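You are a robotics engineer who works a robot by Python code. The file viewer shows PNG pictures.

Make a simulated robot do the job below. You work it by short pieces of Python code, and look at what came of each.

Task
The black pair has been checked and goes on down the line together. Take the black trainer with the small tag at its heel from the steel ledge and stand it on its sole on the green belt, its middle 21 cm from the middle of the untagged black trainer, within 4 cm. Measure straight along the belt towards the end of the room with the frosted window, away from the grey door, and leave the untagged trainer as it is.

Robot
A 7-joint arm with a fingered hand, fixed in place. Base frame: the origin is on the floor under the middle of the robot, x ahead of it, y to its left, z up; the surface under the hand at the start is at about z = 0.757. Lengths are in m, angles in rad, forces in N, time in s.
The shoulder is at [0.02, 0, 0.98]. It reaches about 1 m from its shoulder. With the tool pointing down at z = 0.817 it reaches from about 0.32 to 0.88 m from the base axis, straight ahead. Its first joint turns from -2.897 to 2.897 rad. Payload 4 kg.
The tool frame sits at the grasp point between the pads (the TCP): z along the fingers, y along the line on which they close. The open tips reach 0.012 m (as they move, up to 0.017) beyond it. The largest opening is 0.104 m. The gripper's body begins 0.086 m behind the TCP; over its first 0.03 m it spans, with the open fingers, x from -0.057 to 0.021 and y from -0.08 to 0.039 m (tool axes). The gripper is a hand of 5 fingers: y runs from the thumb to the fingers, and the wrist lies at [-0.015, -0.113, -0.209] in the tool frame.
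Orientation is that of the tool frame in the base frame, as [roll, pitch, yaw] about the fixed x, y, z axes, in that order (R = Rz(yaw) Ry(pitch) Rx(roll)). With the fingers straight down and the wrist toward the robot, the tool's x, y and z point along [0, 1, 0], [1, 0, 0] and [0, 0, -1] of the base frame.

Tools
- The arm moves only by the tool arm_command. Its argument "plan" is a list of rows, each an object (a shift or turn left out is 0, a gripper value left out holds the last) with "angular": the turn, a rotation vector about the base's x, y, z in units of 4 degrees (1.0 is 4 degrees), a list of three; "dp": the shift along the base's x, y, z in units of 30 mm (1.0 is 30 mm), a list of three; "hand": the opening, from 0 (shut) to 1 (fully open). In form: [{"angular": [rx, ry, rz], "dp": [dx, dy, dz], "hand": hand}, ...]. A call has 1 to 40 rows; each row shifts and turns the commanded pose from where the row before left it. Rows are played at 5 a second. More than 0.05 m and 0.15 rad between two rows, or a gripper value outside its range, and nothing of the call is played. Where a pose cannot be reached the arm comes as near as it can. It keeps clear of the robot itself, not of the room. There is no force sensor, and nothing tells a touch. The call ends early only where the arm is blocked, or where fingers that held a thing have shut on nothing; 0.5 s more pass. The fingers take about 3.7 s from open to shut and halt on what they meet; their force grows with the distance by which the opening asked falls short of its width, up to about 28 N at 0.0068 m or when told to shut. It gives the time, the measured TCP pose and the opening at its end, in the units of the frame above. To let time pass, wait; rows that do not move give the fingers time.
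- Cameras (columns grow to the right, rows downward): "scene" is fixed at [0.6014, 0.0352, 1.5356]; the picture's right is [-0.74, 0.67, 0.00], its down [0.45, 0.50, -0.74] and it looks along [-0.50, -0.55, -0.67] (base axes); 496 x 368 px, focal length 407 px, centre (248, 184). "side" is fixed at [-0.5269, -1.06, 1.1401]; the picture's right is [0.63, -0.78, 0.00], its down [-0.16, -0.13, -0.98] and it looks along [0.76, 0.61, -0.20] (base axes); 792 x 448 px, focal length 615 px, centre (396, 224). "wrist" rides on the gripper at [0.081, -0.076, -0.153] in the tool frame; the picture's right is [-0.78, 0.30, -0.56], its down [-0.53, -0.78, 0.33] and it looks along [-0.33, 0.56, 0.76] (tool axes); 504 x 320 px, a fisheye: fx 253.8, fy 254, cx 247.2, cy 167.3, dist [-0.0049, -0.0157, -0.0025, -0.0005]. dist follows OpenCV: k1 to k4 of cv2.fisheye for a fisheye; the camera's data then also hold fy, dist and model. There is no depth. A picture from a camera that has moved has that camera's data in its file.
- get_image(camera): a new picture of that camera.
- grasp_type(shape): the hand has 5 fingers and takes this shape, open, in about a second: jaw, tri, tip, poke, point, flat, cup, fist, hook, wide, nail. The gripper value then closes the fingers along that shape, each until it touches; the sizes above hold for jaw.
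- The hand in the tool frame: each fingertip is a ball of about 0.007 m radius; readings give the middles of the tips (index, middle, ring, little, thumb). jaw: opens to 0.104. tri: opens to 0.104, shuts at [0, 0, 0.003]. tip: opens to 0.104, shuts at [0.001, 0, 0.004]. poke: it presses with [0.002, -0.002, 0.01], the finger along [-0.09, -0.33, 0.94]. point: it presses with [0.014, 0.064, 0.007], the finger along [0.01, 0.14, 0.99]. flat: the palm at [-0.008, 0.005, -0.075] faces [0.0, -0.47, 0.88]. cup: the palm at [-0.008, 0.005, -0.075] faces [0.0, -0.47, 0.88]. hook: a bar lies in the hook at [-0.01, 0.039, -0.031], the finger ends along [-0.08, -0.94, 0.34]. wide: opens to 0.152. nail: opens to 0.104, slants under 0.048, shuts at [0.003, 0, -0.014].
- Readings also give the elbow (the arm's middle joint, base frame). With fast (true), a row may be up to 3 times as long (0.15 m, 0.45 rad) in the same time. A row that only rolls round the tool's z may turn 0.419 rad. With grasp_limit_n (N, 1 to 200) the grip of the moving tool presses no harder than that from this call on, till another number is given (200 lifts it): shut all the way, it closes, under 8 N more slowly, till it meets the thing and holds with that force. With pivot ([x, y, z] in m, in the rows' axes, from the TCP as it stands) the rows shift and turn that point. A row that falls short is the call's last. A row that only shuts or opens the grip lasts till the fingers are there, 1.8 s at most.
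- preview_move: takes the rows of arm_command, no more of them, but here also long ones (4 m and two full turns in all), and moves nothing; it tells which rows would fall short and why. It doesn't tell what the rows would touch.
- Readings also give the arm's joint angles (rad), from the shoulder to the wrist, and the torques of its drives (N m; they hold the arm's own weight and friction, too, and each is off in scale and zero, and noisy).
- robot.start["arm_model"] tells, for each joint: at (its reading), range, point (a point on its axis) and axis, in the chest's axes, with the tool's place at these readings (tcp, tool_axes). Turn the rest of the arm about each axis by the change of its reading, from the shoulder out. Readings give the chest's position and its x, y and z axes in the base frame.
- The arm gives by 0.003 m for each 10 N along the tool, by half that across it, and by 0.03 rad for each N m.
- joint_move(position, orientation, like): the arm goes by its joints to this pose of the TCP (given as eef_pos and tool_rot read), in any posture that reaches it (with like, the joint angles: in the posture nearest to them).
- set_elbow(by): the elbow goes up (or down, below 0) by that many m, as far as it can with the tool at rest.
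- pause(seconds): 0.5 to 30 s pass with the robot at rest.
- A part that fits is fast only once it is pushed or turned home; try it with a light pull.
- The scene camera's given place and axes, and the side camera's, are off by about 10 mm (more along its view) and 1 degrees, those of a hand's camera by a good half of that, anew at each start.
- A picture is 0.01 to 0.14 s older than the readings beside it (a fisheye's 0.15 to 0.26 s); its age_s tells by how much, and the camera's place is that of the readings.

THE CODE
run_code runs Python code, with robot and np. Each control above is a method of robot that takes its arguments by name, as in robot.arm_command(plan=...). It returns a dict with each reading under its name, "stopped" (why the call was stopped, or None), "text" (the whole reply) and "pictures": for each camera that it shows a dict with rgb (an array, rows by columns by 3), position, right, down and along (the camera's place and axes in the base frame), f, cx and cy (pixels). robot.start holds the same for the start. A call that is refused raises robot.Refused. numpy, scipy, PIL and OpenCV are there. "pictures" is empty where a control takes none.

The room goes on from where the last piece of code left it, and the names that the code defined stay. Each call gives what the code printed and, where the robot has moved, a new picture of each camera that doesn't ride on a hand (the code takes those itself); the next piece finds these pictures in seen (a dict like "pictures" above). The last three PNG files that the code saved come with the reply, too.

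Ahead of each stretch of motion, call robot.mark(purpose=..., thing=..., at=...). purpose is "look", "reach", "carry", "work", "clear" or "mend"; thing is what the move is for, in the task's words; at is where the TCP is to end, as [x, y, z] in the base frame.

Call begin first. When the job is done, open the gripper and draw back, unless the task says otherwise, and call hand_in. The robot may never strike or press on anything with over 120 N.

Request:
begin()

```text
The code runs in /workdir/runs/start0.
time_s: 0.0
eef_pos: [-0.1727, -0.3991, 0.999]
tool_rot: [-3.141, 0.001, 1.571]
finger_gap: 0.104
shape: jaw
fingertips: [[0.0056, 0.0581, 0.0026], [-0.0107, 0.0591, 0.0037], [-0.0283, 0.058, -0.0003], [-0.0432, 0.057, -0.0195], [-0.0002, -0.0591, 0.0015]]
joint angles: [2.215, 0.414, 0.01, 1.475, 0.504, 1.66, -2.265]
joint torques: [0.09, -12.37, 0.65, -6.65, 0.68, 0.47, -0.05]
elbow: [-0.0719, -0.1223, 1.3295]
chest position: [0.0001, 0.0001, 0.9792]
chest axes: [[1.0, 0.0, 0.0], [0.0, 1.0, 0.0], [0.0, 0.0, 1.0]]
at 0 s; pictures: scene, side
```

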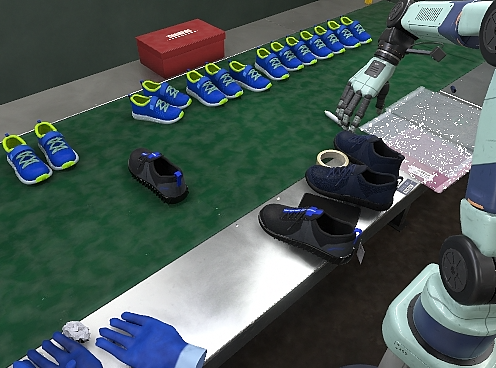

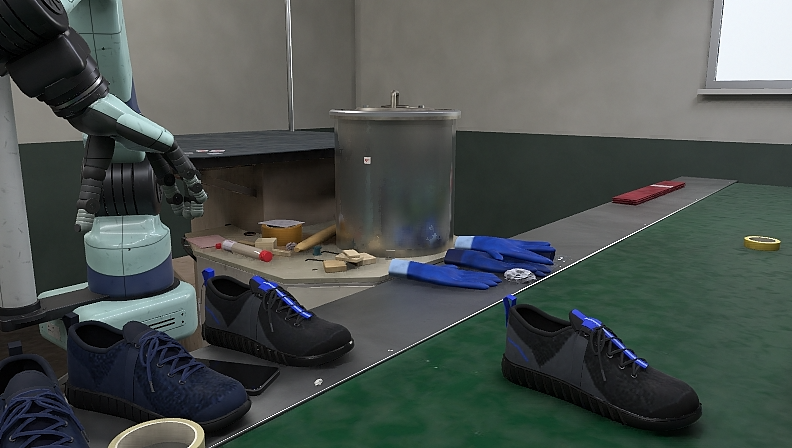

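```python
from PIL import Image
import json
print(robot.start.keys())
print(robot.start['arm_model'])
P={}
for c in ['scene','side','wrist']:
    r=robot.get_image(camera=c)
    P[c]=r['pictures'][c]
    print(c,{k:v for k,v in P[c].items() if k!='rgb'})
def save(c,name,s=3,box=None):
    im=Image.fromarray(np.asarray(c['rgb']).astype(np.uint8))
    if box: im=im.crop(box)
    im=im.resize((int(im.width*s),int(im.height*s)),Image.LANCZOS); im.save(name)
save(P['scene'],'scene.png',3);save(P['side'],'side.png',2);save(P['wrist'],'wrist.png',3)
```

```text
dict_keys(['stopped', 'text', 'time_s', 'eef_pos', 'tool_rot', 'finger_gap', 'shape', 'fingertips', 'joint angles', 'joint torques', 'elbow', 'chest position', 'chest axes', 'pictures', 'arm_model'])
{'at': [2.21552, 0.41382, 0.01047, 1.47533, 0.50405, 1.65928, -2.26526], 'range': [[-2.86234, 2.86234], [-1.46608, 2.05949], [-2.56563, 2.56563], [0.03491, 2.6529], [-2.86234, 2.86234], [-2.00713, 2.00713], [-3.00197, 3.00197]], 'point': [[0.02, 0.0, -0.19], [0.02, 0.0, 0.0], [-0.0075, -0.0366, 0.1044], [-0.0718, -0.1221, 0.3479], [-0.1402, -0.2152, 0.3099], [-0.2855, -0.413, 0.229], [-0.2434, -0.413, 0.1731]], 'axis': [[0.0, 0.0, -1.0], [0.7993, -0.601, 0.0], [-0.2417, -0.3214, 0.9156], [0.805, -0.5933, 0.0042], [-0.5624, -0.7653, -0.313], [0.6137, -0.64, 0.4623], [0.6017, 0.0, -0.7987]], 'slides': [False, False, False, False, False, False, False], 'tcp': [-0.1721, -0.398, 0.0198], 'tool_axes': [[0.0, 1.0, 0.0], [1.0, 0.0, -0.0001], [-0.0001, 0.0, -1.0]]}
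scene {'position': array([0.6014, 0.0352, 1.5356]), 'right': array([-0.7435,  0.6687,  0.    ]), 'down': array([ 0.4478,  0.4979, -0.7427]), 'along': array([-0.4967, -0.5522, -0.6696]), 'f': 407.0, 'cx': 248.0, 'cy': 184.0, 'age_s': 0.106}
side {'position': array([-0.5269, -1.06  ,  1.1401]), 'right': array([ 0.6256, -0.7801,  0.    ]), 'down': array([-0.1573, -0.1262, -0.9795]), 'along': array([ 0.7641,  0.6128, -0.2017]), 'f': 615.4, 'cx': 396.0, 'cy': 224.0, 'age_s': 0.09}
wrist {'position': array([-0.249 , -0.3154,  1.1509]), 'right': array([ 0.2962, -0.7766,  0.5561]), 'down': array([-0.7774, -0.5343, -0.3321]), 'along': array([ 0.555 , -0.3338, -0.7619]), 'f': 253.8, 'cx': 247.2, 'cy': 167.3, 'fy': 254.0, 'dist': array([-0.0049, -0.0157, -0.0025, -0.0005]), 'model': 'fisheye', 'age_s': 0.194}
at 0 s; pictures: scene.png, side.png, wrist.png
```

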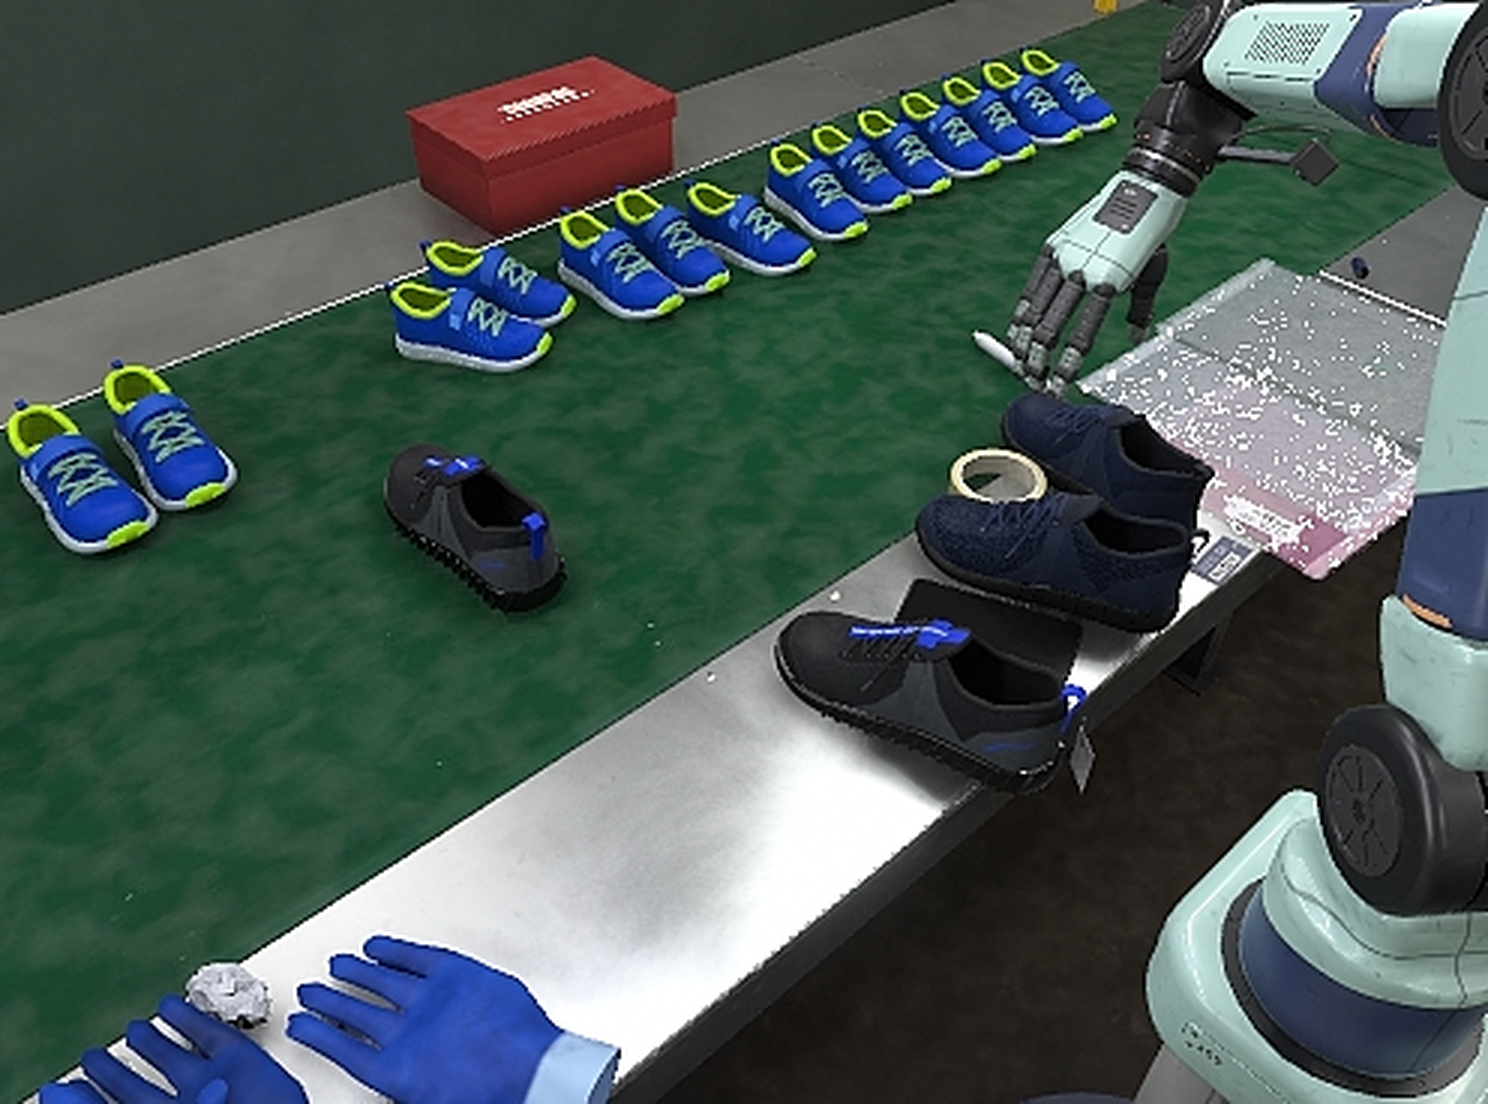

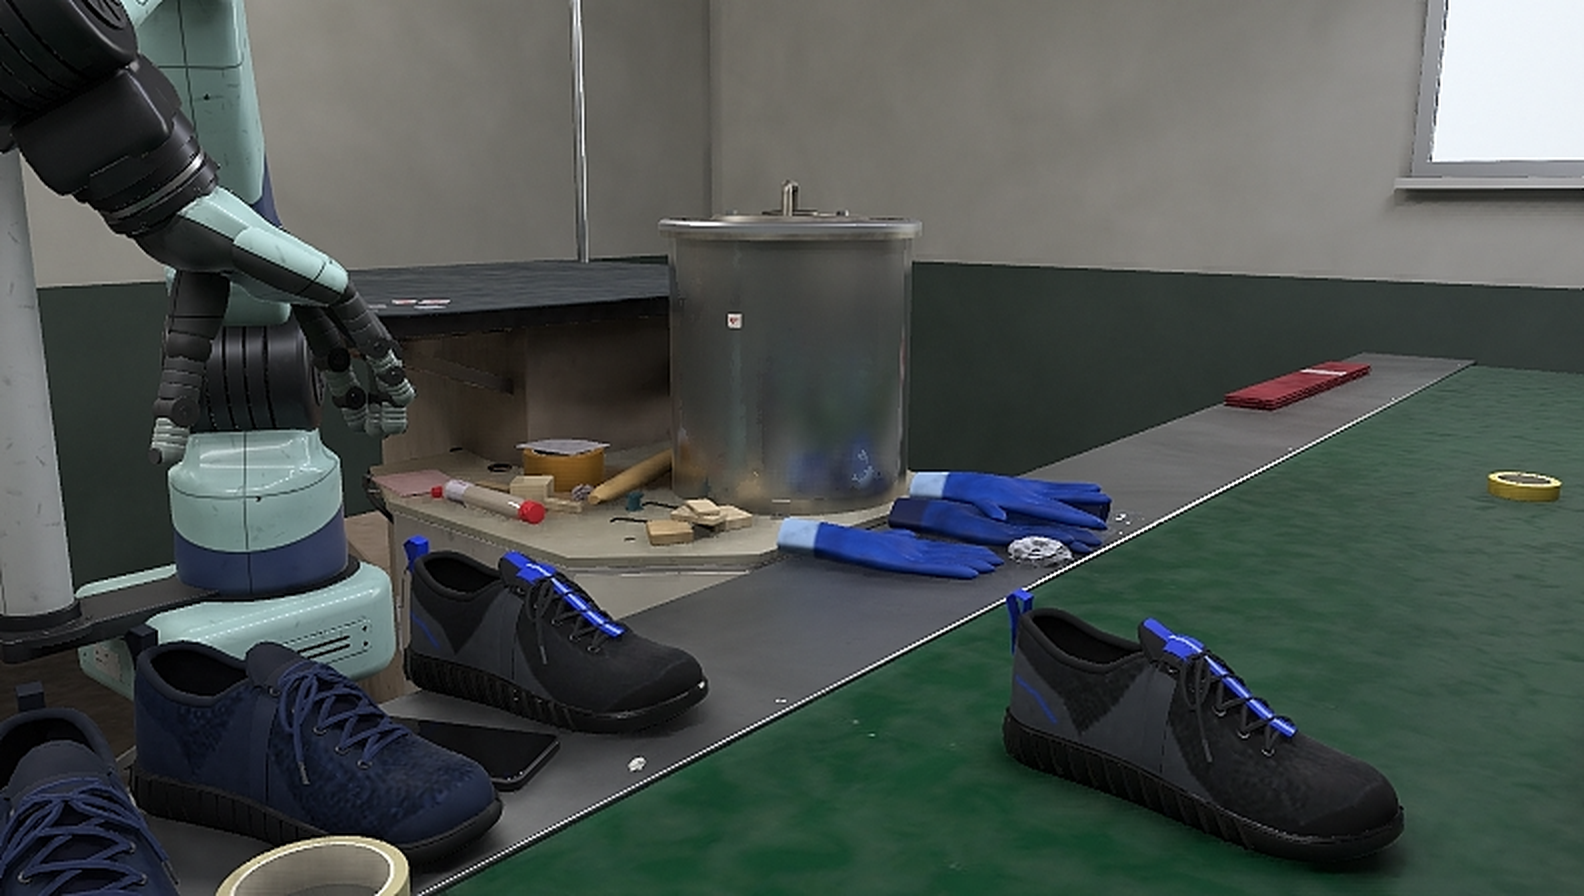

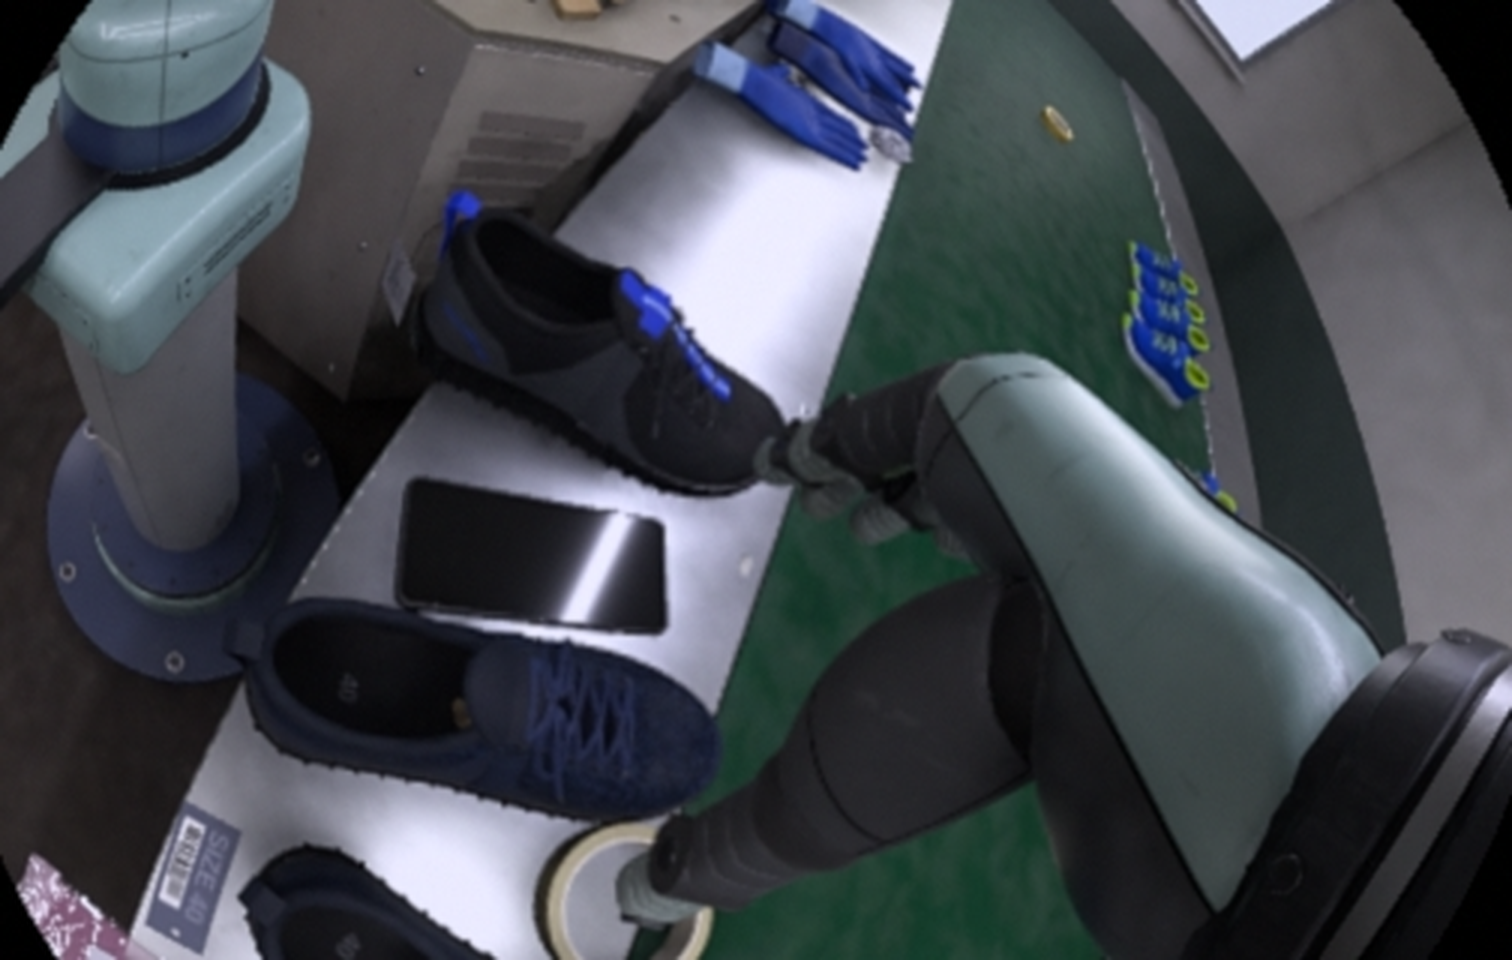

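```python
import cv2
from scipy.spatial.transform import Rotation as Rot
def ray(c,u,v):
    if 'dist' in c:
        K=np.array([[c['f'],0,c['cx']],[0,c['fy'],c['cy']],[0,0,1.]])
        x,y=cv2.fisheye.undistortPoints(np.array([[[u,v]]],float),K,np.array(c['dist'],float))[0,0]
    else:
        x=(u-c['cx'])/c['f'];y=(v-c['cy'])/c['f']
    d=x*np.array(c['right'])+y*np.array(c['down'])+np.array(c['along'])
    return np.array(c['position']),d/np.linalg.norm(d)
def onz(c,u,v,z):
    o,d=ray(c,u,v);return o+d*(z-o[2])/d[2]
def proj(c,p):
    q=np.array(p,float)-c['position'];q=np.array([q@c['right'],q@c['down'],q@c['along']])
    if 'dist' in c:
        r=np.hypot(q[0],q[1]);th=np.arctan2(r,q[2]);k=c['dist']
        td=th*(1+k[0]*th**2+k[1]*th**4+k[2]*th**6+k[3]*th**8)
        return np.array([c['cx']+c['f']*td*q[0]/r,c['cy']+c['fy']*td*q[1]/r])
    return np.array([c['cx']+c['f']*q[0]/q[2],c['cy']+c['f']*q[1]/q[2]])
def tri(obs):
    A=np.zeros((3,3));b=np.zeros(3);rs=[]
    for c,u,v in obs:
        o,d=ray(c,u,v);M=np.eye(3)-np.outer(d,d);A+=M;b+=M@o;rs.append((o,M))
    p=np.linalg.solve(A,b)
    return p.round(4),[round(float(np.linalg.norm(M@(p-o))),4) for o,M in rs]
np.set_printoptions(precision=4,suppress=True)
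S,D,W=P['scene'],P['side'],P['wrist']
print('belt edge scene',[onz(S,u/3,v/3,.757) for u,v in [(243,960),(600,735),(915,533)]])
print('belt edge side',[onz(D,u/2,v/2,.757) for u,v in [(420,893),(1000,604),(1470,364)]])
print('belt edge wrist',[onz(W,u/3,v/3,.757) for u,v in [(722,690),(830,385),(950,5)]])
print('far edge',[onz(S,u/3,v/3,.757) for u,v in [(60,406),(380,287),(770,143)]])
print('near edge',[onz(S,u/3,v/3,.757) for u,v in [(625,1075),(975,790),(1260,555)]])
print('tab ledge',tri([(S,1074/3,692/3),(D,417/2,545/2),(W,464/3,205/3)]))
print('tab belt',tri([(S,535/3,522/3),(D,1020/2,600/2)]))
print('crumb',tri([(S,835/3,596/3),(D,637/2,764/2),(W,746/3,567/3)]))
print('paper',tri([(S,230/3,992/3),(D,1040/2,550/2),(W,890/3,143/3)]))
print('lace end ledge',tri([(S,853/3,632/3),(D,620/2,632/2),(W,724/3,393/3)]))
print('lace end belt',tri([(S,428/3,463/3),(D,1292/2,731/2)]))
def gam(c,g=0.55):
    d=dict(c);d['rgb']=(255*(np.asarray(c['rgb'])/255.)**g).astype(np.uint8);return d
save(gam(S),'a.png',8,(245,180,385,280));save(gam(S),'b.png',10,(110,135,210,215));save(gam(D),'c.png',6,(180,250,380,400))
```

```text
belt edge scene [array([ 0.5658, -0.5249,  0.757 ]), array([ 0.2605, -0.5196,  0.757 ]), array([-0.1177, -0.5165,  0.757 ])]
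belt edge side [array([-0.1698, -0.5066,  0.757 ]), array([ 0.4723, -0.5133,  0.757 ]), array([ 2.6534, -0.5154,  0.757 ])]
belt edge wrist [array([-0.0882, -0.5206,  0.757 ]), array([ 0.185 , -0.5243,  0.757 ]), array([ 1.3589, -0.5276,  0.757 ])]
far edge [array([ 0.4221, -1.2871,  0.757 ]), array([ 0.0313, -1.2813,  0.757 ]), array([-0.6244, -1.2687,  0.757 ])]
near edge [array([ 0.4182, -0.2833,  0.757 ]), array([ 0.0755, -0.279 ,  0.757 ]), array([-0.3377, -0.276 ,  0.757 ])]
tab ledge (array([ 0.0201, -0.2431,  0.8633]), [0.0051, 0.0054, 0.0045])
tab belt (array([ 0.209 , -0.67  ,  0.8623]), [0.0029, 0.0029])
crumb (array([ 0.0004, -0.5046,  0.7624]), [0.0047, 0.0062, 0.0067])
paper (array([ 0.5823, -0.4962,  0.7753]), [0.0011, 0.0068, 0.0069])
lace end ledge (array([ 0.0628, -0.4251,  0.818 ]), [0.0043, 0.0073, 0.0072])
lace end belt (array([ 0.2088, -0.8575,  0.8178]), [0.0032, 0.0032])
at 0 s; pictures: a.png, b.png, c.png
```

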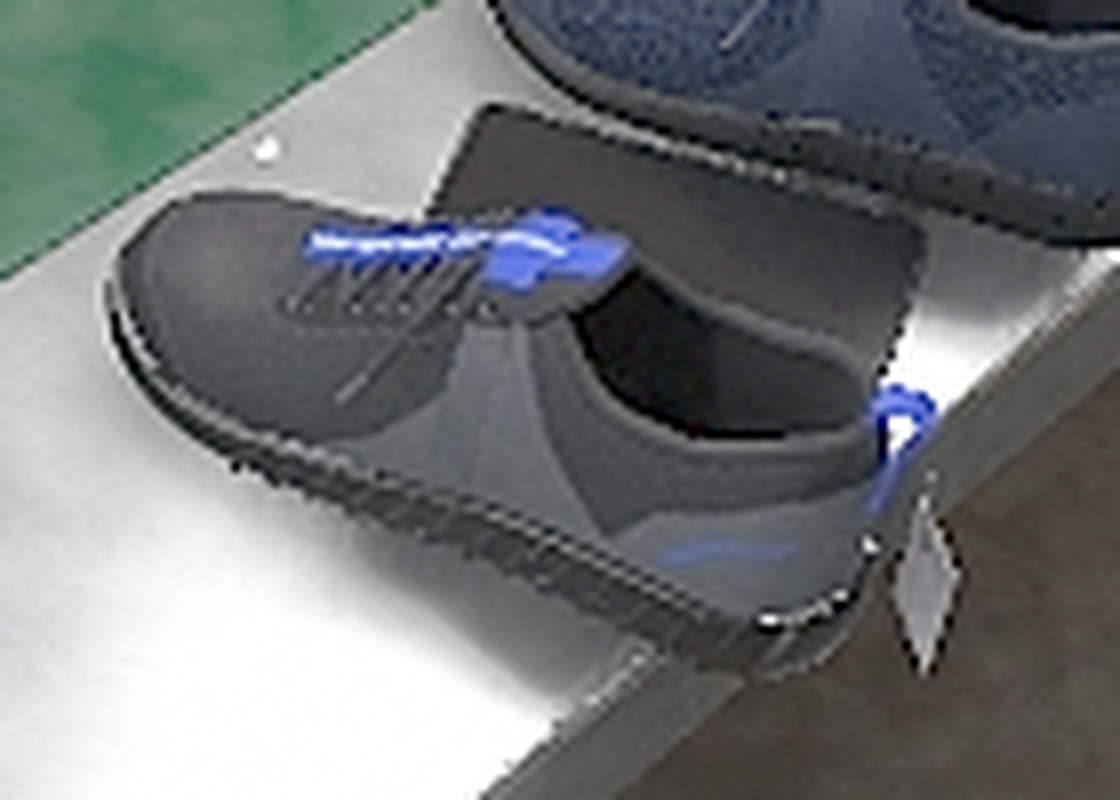

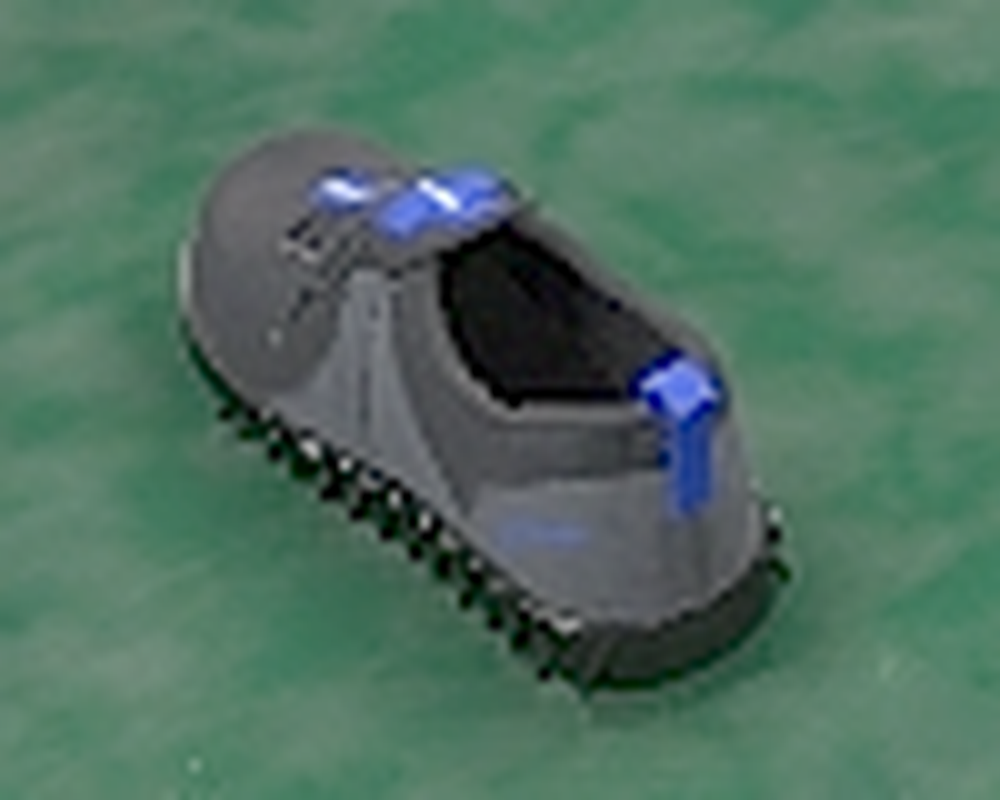

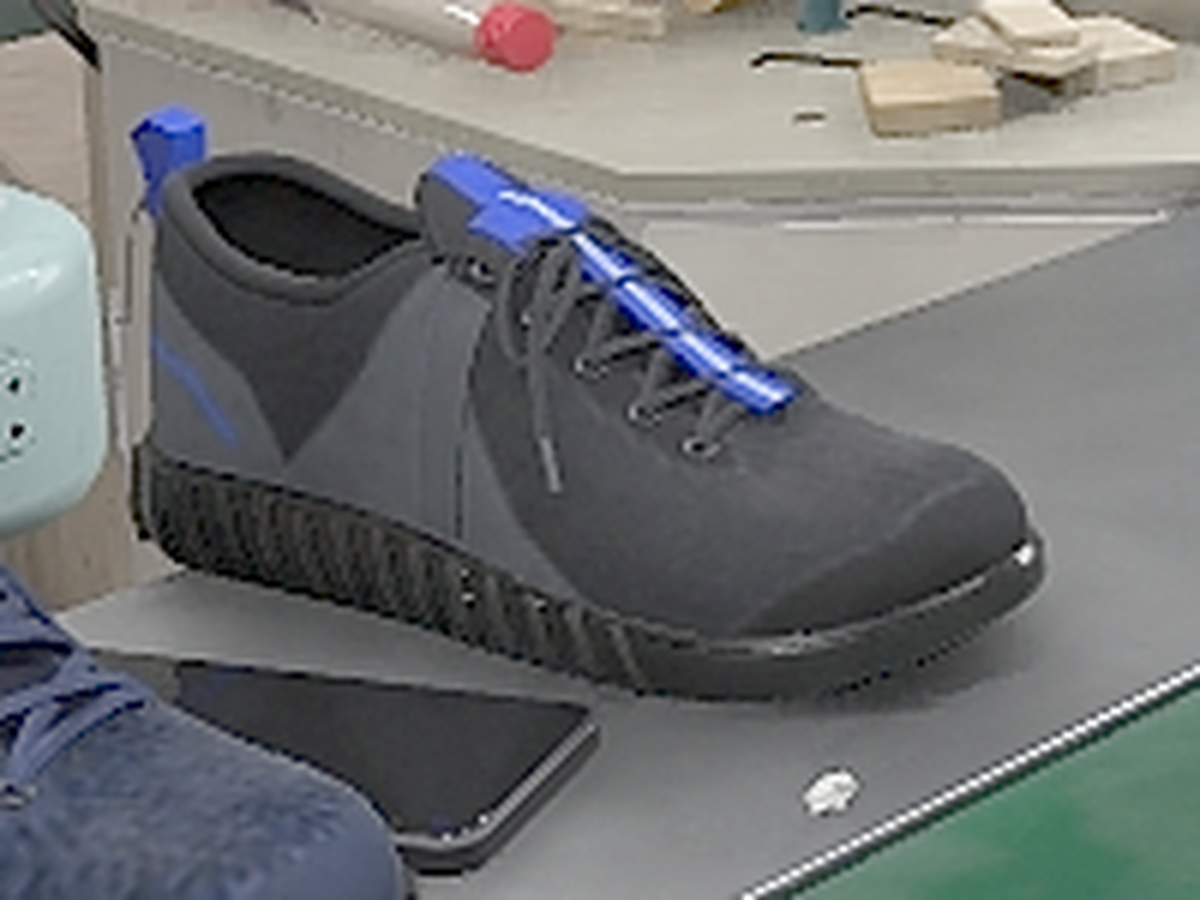

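```python
from PIL import ImageDraw
st=robot.start
R0=Rot.from_euler('xyz',st['tool_rot']).as_matrix();p0=np.array(st['eef_pos'])
tips=[p0+R0@np.array(t) for t in st['fingertips']]
def ov(c,name,s,box,pts,lines=(),g=0.6):
    im=Image.fromarray(gam(c,g)['rgb']).crop(box);im=im.resize((int(im.width*s),int(im.height*s)),Image.LANCZOS)
    d=ImageDraw.Draw(im)
    f=lambda p:tuple((proj(c,p)-np.array(box[:2]))*s)
    for p in pts:
        u,v=f(p);d.ellipse([u-4,v-4,u+4,v+4],outline='red',width=2)
    for L in lines: d.line([f(p) for p in L],fill='yellow',width=1)
    im.save(name)
ax=[[np.array([0.02,0,z]) for z in np.linspace(0,1.0,30)]]
ov(S,'a.png',5,(240,20,496,290),tips+[np.array([-0.2855,-0.413,1.208])],ax)
ov(D,'b.png',4,(0,120,370,448),tips,ax)
ov(W,'c.png',4,(0,0,330,320),tips,ax)
```

```text
at 0 s; pictures: a.png, b.png, c.png
```

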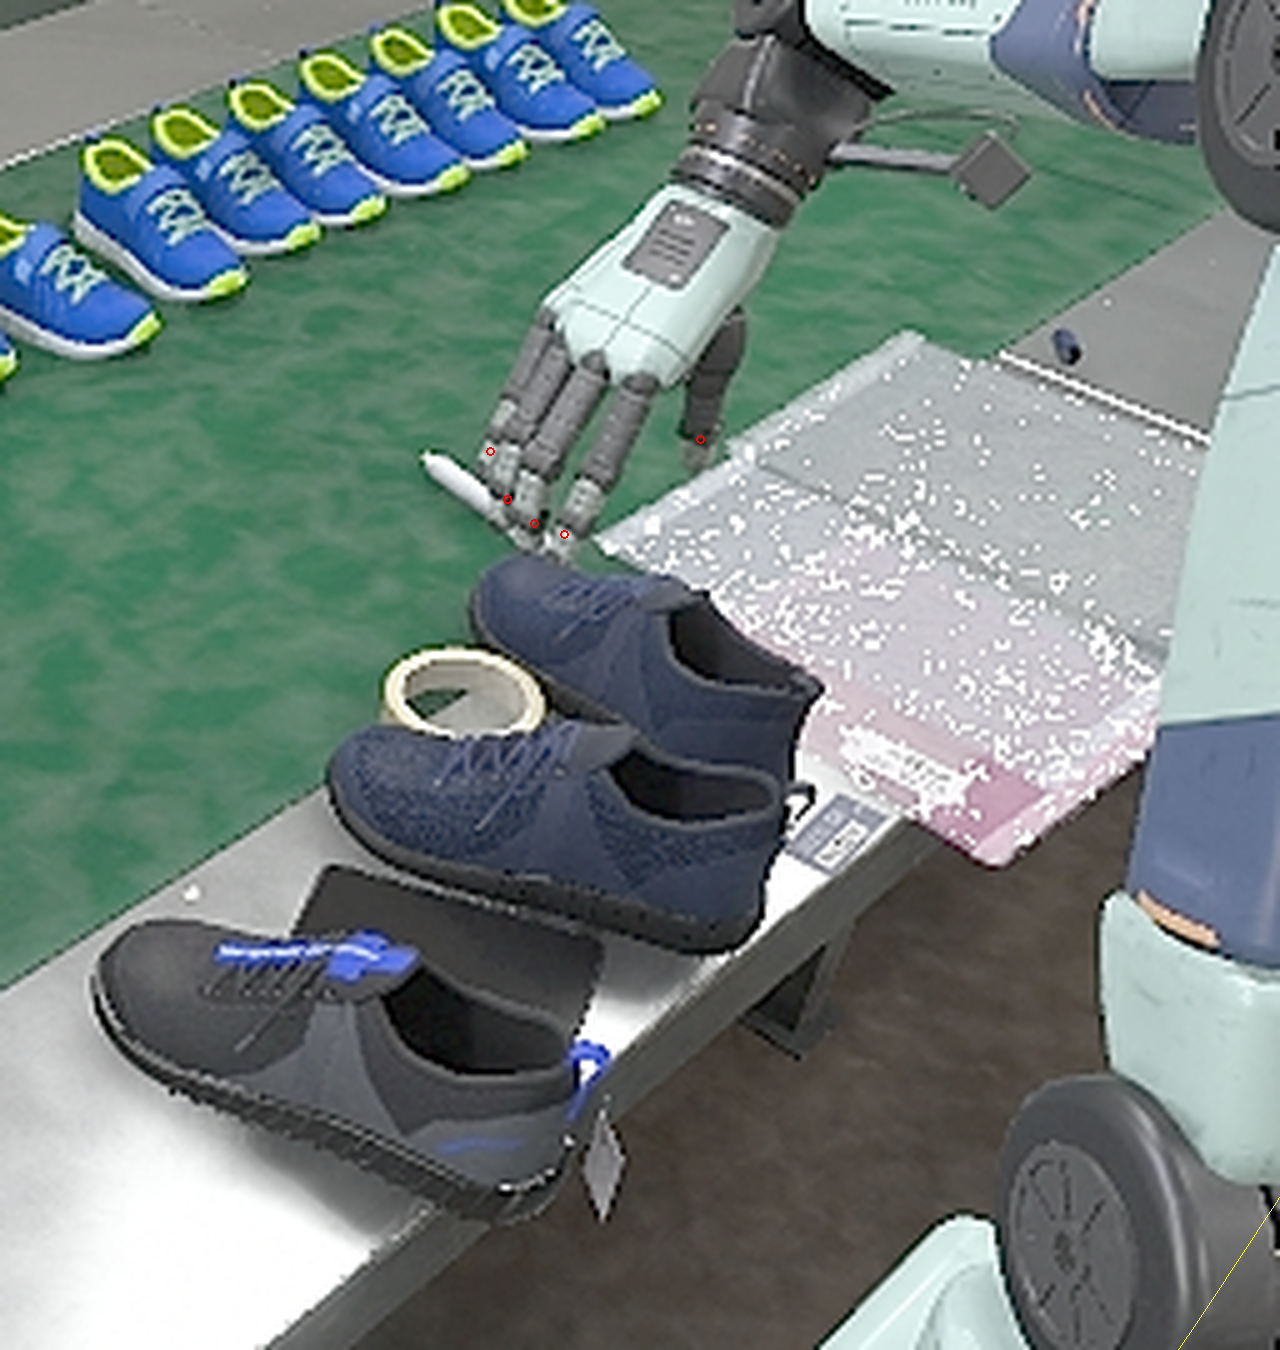

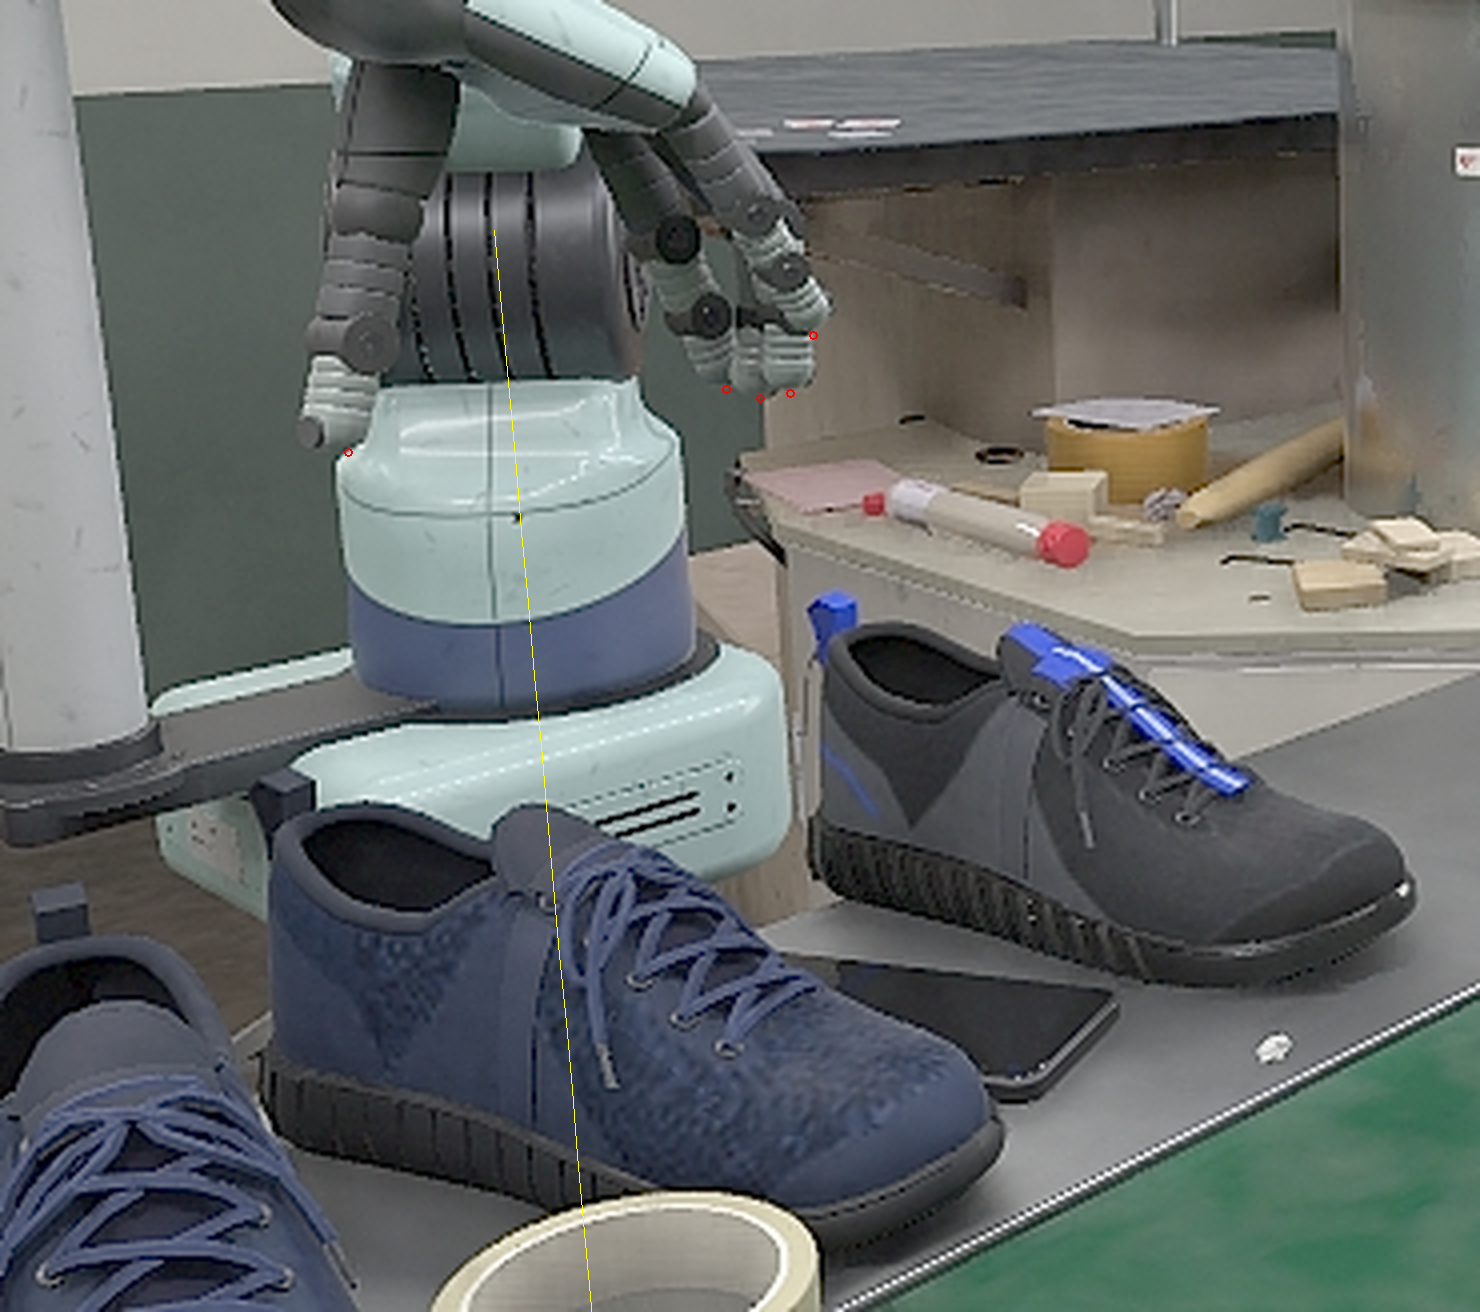

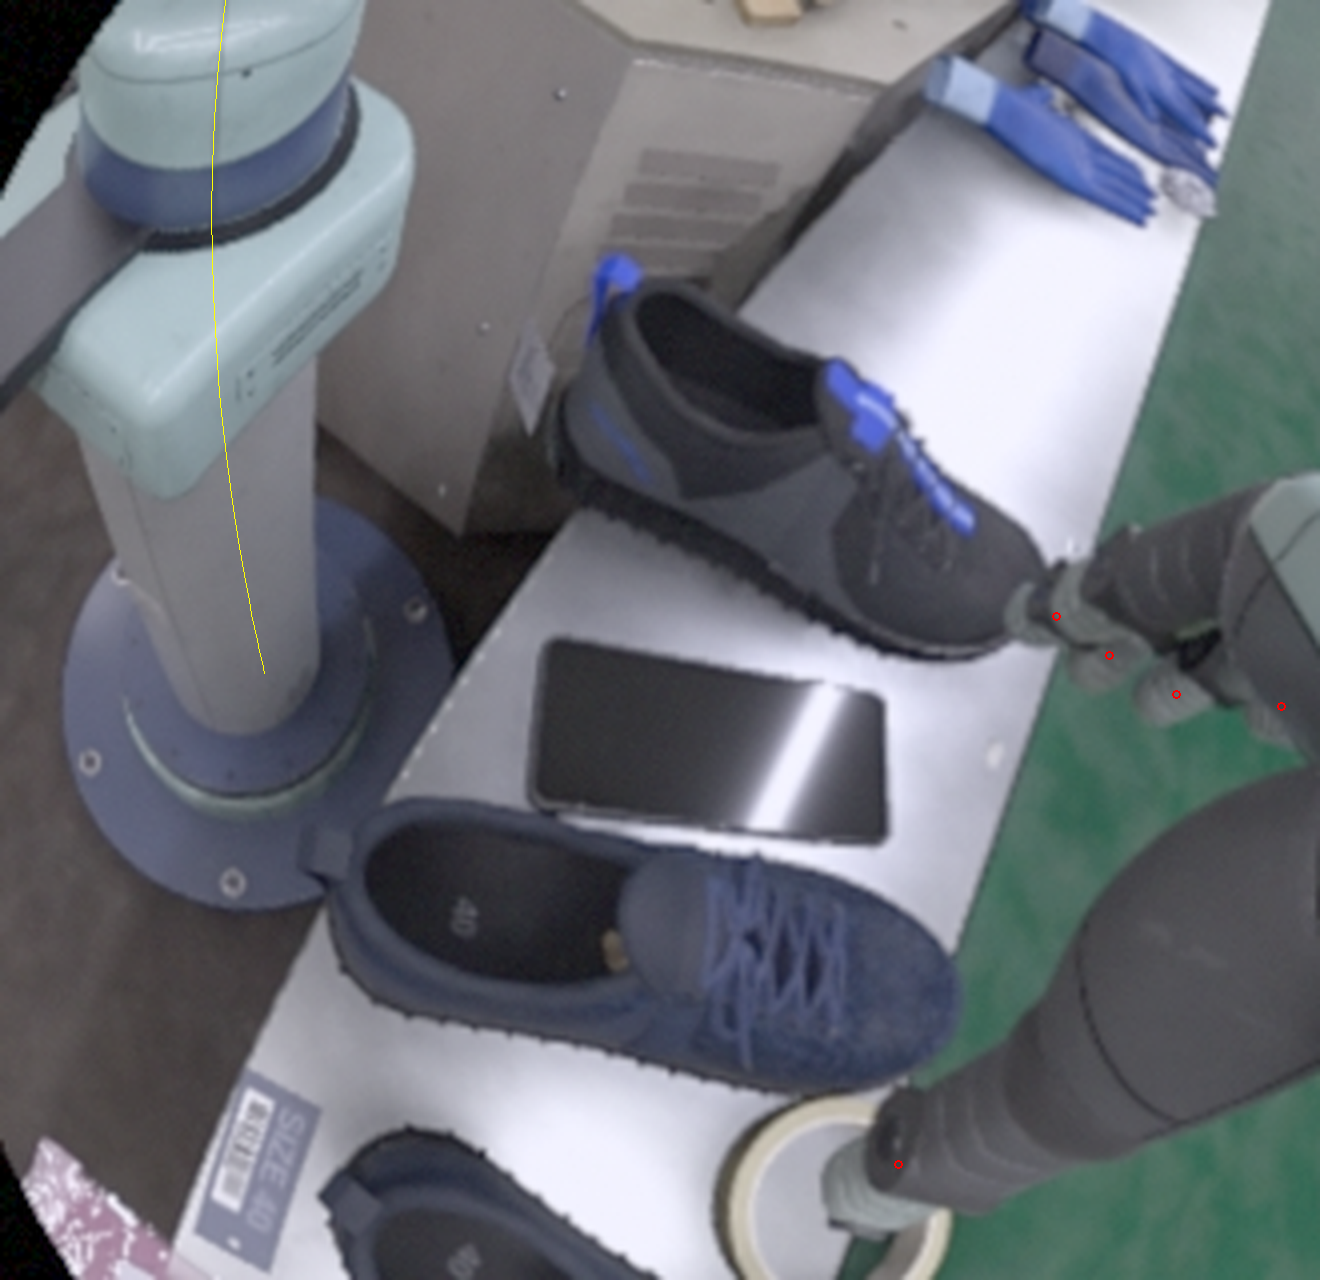

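```python
from scipy.optimize import least_squares
s_=lambda u,v:('S',240+u/5,20+v/5); d_=lambda u,v:('D',u/4,120+v/4); w_=lambda u,v:('W',u/4,v/4)
F={
'crumb':[s_(192,892),d_(1273,1048),w_(995,755)],
'ph1':[s_(328,868),d_(1030,1086),w_(884,836)],
'ph2':[s_(602,938),w_(535,801)],
'ph3':[d_(1114,995),w_(882,697)],
'tab':[s_(590,1050),d_(834,598),w_(622,270)],
'tongue':[s_(413,957),d_(1018,627),w_(832,368)],
'lace':[s_(220,952),d_(1241,788),w_(968,525)],
'tag':[s_(603,1219)],
'ntab':[s_(800,790),d_(284,777),w_(325,850)],
'ntab2':[s_(812,685),d_(58,892),w_(345,1205)],
'l1':[s_(840,795),w_(270,1272)],'l2':[s_(786,851),w_(322,1107)],'l3':[s_(833,873),w_(252,1072)],'l4':[s_(885,816),w_(194,1237)],
'dot':[d_(517,518),w_(246,73)],
'paper':[('S',230/3,992/3),('D',1040/2,550/2),w_(1187,190)],
'btab':[('S',110+67.8,135+38.2),('D',1020/2,594/2)],
'blace':[('S',110+32.5,135+18.3),('D',1290/2,733/2)],
}
del F['tag']
KN=[(tips[4],[s_(697,462),d_(335,430),w_(855,1190)]),(tips[0],[s_(562,552),d_(711,368),w_(1030,618)]),(tips[1],[s_(530,541),d_(745,376),w_(1093,668)]),(tips[2],[s_(503,520),d_(777,372),w_(1160,700)])]
E=[('S',u/3,v/3) for u,v in [(243,960),(600,735),(915,533)]]+[('D',u/2,v/2) for u,v in [(424,894),(1000,606),(1473,364)]]+[('W',u/3,v/3) for u,v in [(722,690),(830,385),(950,5)]]
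C0={'S':S,'D':D,'W':W}
def adj(c,x):
    d=dict(c);R=Rot.from_rotvec(x[3:6]).as_matrix();d['position']=c['position']+x[:3]
    for k in ['right','down','along']: d[k]=R@c[k]
    return d
names=list(F)
X0=np.concatenate([np.zeros(18),[-.52,0,.757]]+[tri([(C0[c],u,v) for c,u,v in F[n]])[0] for n in names])
def res(X):
    C={k:adj(C0[k],X[6*i:6*i+6]) for i,k in enumerate('SDW')};r=[]
    for i,k in enumerate('SDW'):
        s=1 if k!='W' else .55
        r+=list(X[6*i:6*i+3]/(.008*s))+list(X[6*i+3:6*i+6]/(.012*s))
    y0,sl,z=X[18:21];r.append((z-.757)/.003)
    for j,n in enumerate(names):
        p=X[21+3*j:24+3*j]
        for c,u,v in F[n]: r+=list((proj(C[c],p)-[u,v])/(2 if n=='paper' else .8))
        if n in('l1','l2','l3','l4'): r.append((p[2]-z)/.001)
    for p,ob in KN:
        for c,u,v in ob: r+=list((proj(C[c],p)-[u,v])/(4 if c=='W' else 1.5))
    for c,u,v in E:
        q=onz(C[c],u,v,z);a=proj(C[c],[q[0],y0+sl*q[0],z]);b=proj(C[c],[q[0]+.01,y0+sl*(q[0]+.01),z]);t=(b-a)/np.linalg.norm(b-a)
        e=np.array([u,v])-a;r.append((t[0]*e[1]-t[1]*e[0])/.8)
    return np.array(r)
sol=least_squares(res,X0,loss='soft_l1');X=sol.x
print(sol.cost,X[:18].reshape(3,6),X[18:21])
C={k:adj(C0[k],X[6*i:6*i+6]) for i,k in enumerate('SDW')}
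PT={n:X[21+3*j:24+3*j] for j,n in enumerate(names)}
for n in names: print(n,PT[n],[np.round(proj(C[c],PT[n])-[u,v],1) for c,u,v in F[n]])
for p,ob in KN: print([np.round(proj(C[c],p)-[u,v],1) for c,u,v in ob])
save(gam(D),'a.png',6,(490,285,715,445));save(gam(W,.5),'b.png',9,(120,55,275,175))
```

```text
11.524036109836942 [[ 0.0048  0.0001  0.0065 -0.002   0.0051 -0.0008]
 [ 0.001  -0.0013 -0.0024 -0.006   0.0006 -0.0015]
 [ 0.0054 -0.0048 -0.0016 -0.0037 -0.0041  0.0013]] [-0.5261 -0.0071  0.7589]
crumb [ 0.0001 -0.5104  0.7645] [array([-0.3,  0.1]), array([-0.3,  0.1]), array([ 0.3, -0.1])]
ph1 [-0.0688 -0.4715  0.766 ] [array([-0.1,  0.3]), array([ 0. , -0.2]), array([-0.1,  0.3])]
ph2 [-0.135  -0.3336  0.7698] [array([0.4, 0.2]), array([0.2, 0. ])]
ph3 [-0.0103 -0.4442  0.7678] [array([ 0.1, -0.1]), array([-0.1,  0.1])]
tab [ 0.0192 -0.2496  0.8669] [array([ 0.1, -0.2]), array([0.1, 0.2]), array([-0. , -0.1])]
tongue [ 0.0381 -0.338   0.8687] [array([-0.7,  0.6]), array([-0.4, -0.5]), array([0. , 0.4])]
lace [ 0.0618 -0.4323  0.8186] [array([0., 0.]), array([-0.3,  0.4]), array([ 0.6, -0.4])]
ntab [-0.2072 -0.2854  0.8656] [array([ 0.6, -0.3]), array([0.2, 0.1]), array([ 0., -0.])]
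ntab2 [-0.289  -0.3313  0.866 ] [array([ 0.1, -0.9]), array([-0.2,  0.2]), array([ 0.2, -0.5])]
l1 [-0.3472 -0.3187  0.7588] [array([-0.1, -0.1]), array([-0.1, -0. ])]
l2 [-0.2781 -0.3135  0.759 ] [array([-0.9,  0.2]), array([-0.4,  0.1])]
l3 [-0.2811 -0.285   0.7591] [array([-0.8,  0.4]), array([-0.3,  0.2])]
l4 [-0.351  -0.2887  0.7589] [array([0.8, 0.1]), array([ 0.4, -0. ])]
dot [-0.0125 -0.069   0.8769] [array([ 0.3, -0.2]), array([-0.3,  0.1])]
paper [ 0.5837 -0.502   0.7756] [array([-0. ,  0.1]), array([-0.2,  0.2]), array([ 0.6, -0.2])]
btab [ 0.2046 -0.6795  0.8654] [array([-0.4, -0.2]), array([-0.2,  0.1])]
blace [ 0.2011 -0.8661  0.8189] [array([0.9, 0.5]), array([ 0.3, -0.2])]
[array([ 0.1, -0.8]), array([-0.2, -0.3]), array([ 2.1, -0.3])]
[array([0.2, 0.3]), array([ 0.9, -0.1]), array([0.5, 1.3])]
[array([0.8, 0.1]), array([0.8, 0.3]), array([-1.4, -1.3])]
[array([ 0.8, -0.3]), array([ 0.3, -0.1]), array([-0.9,  0.9])]
at 0 s; pictures: a.png, b.png
```

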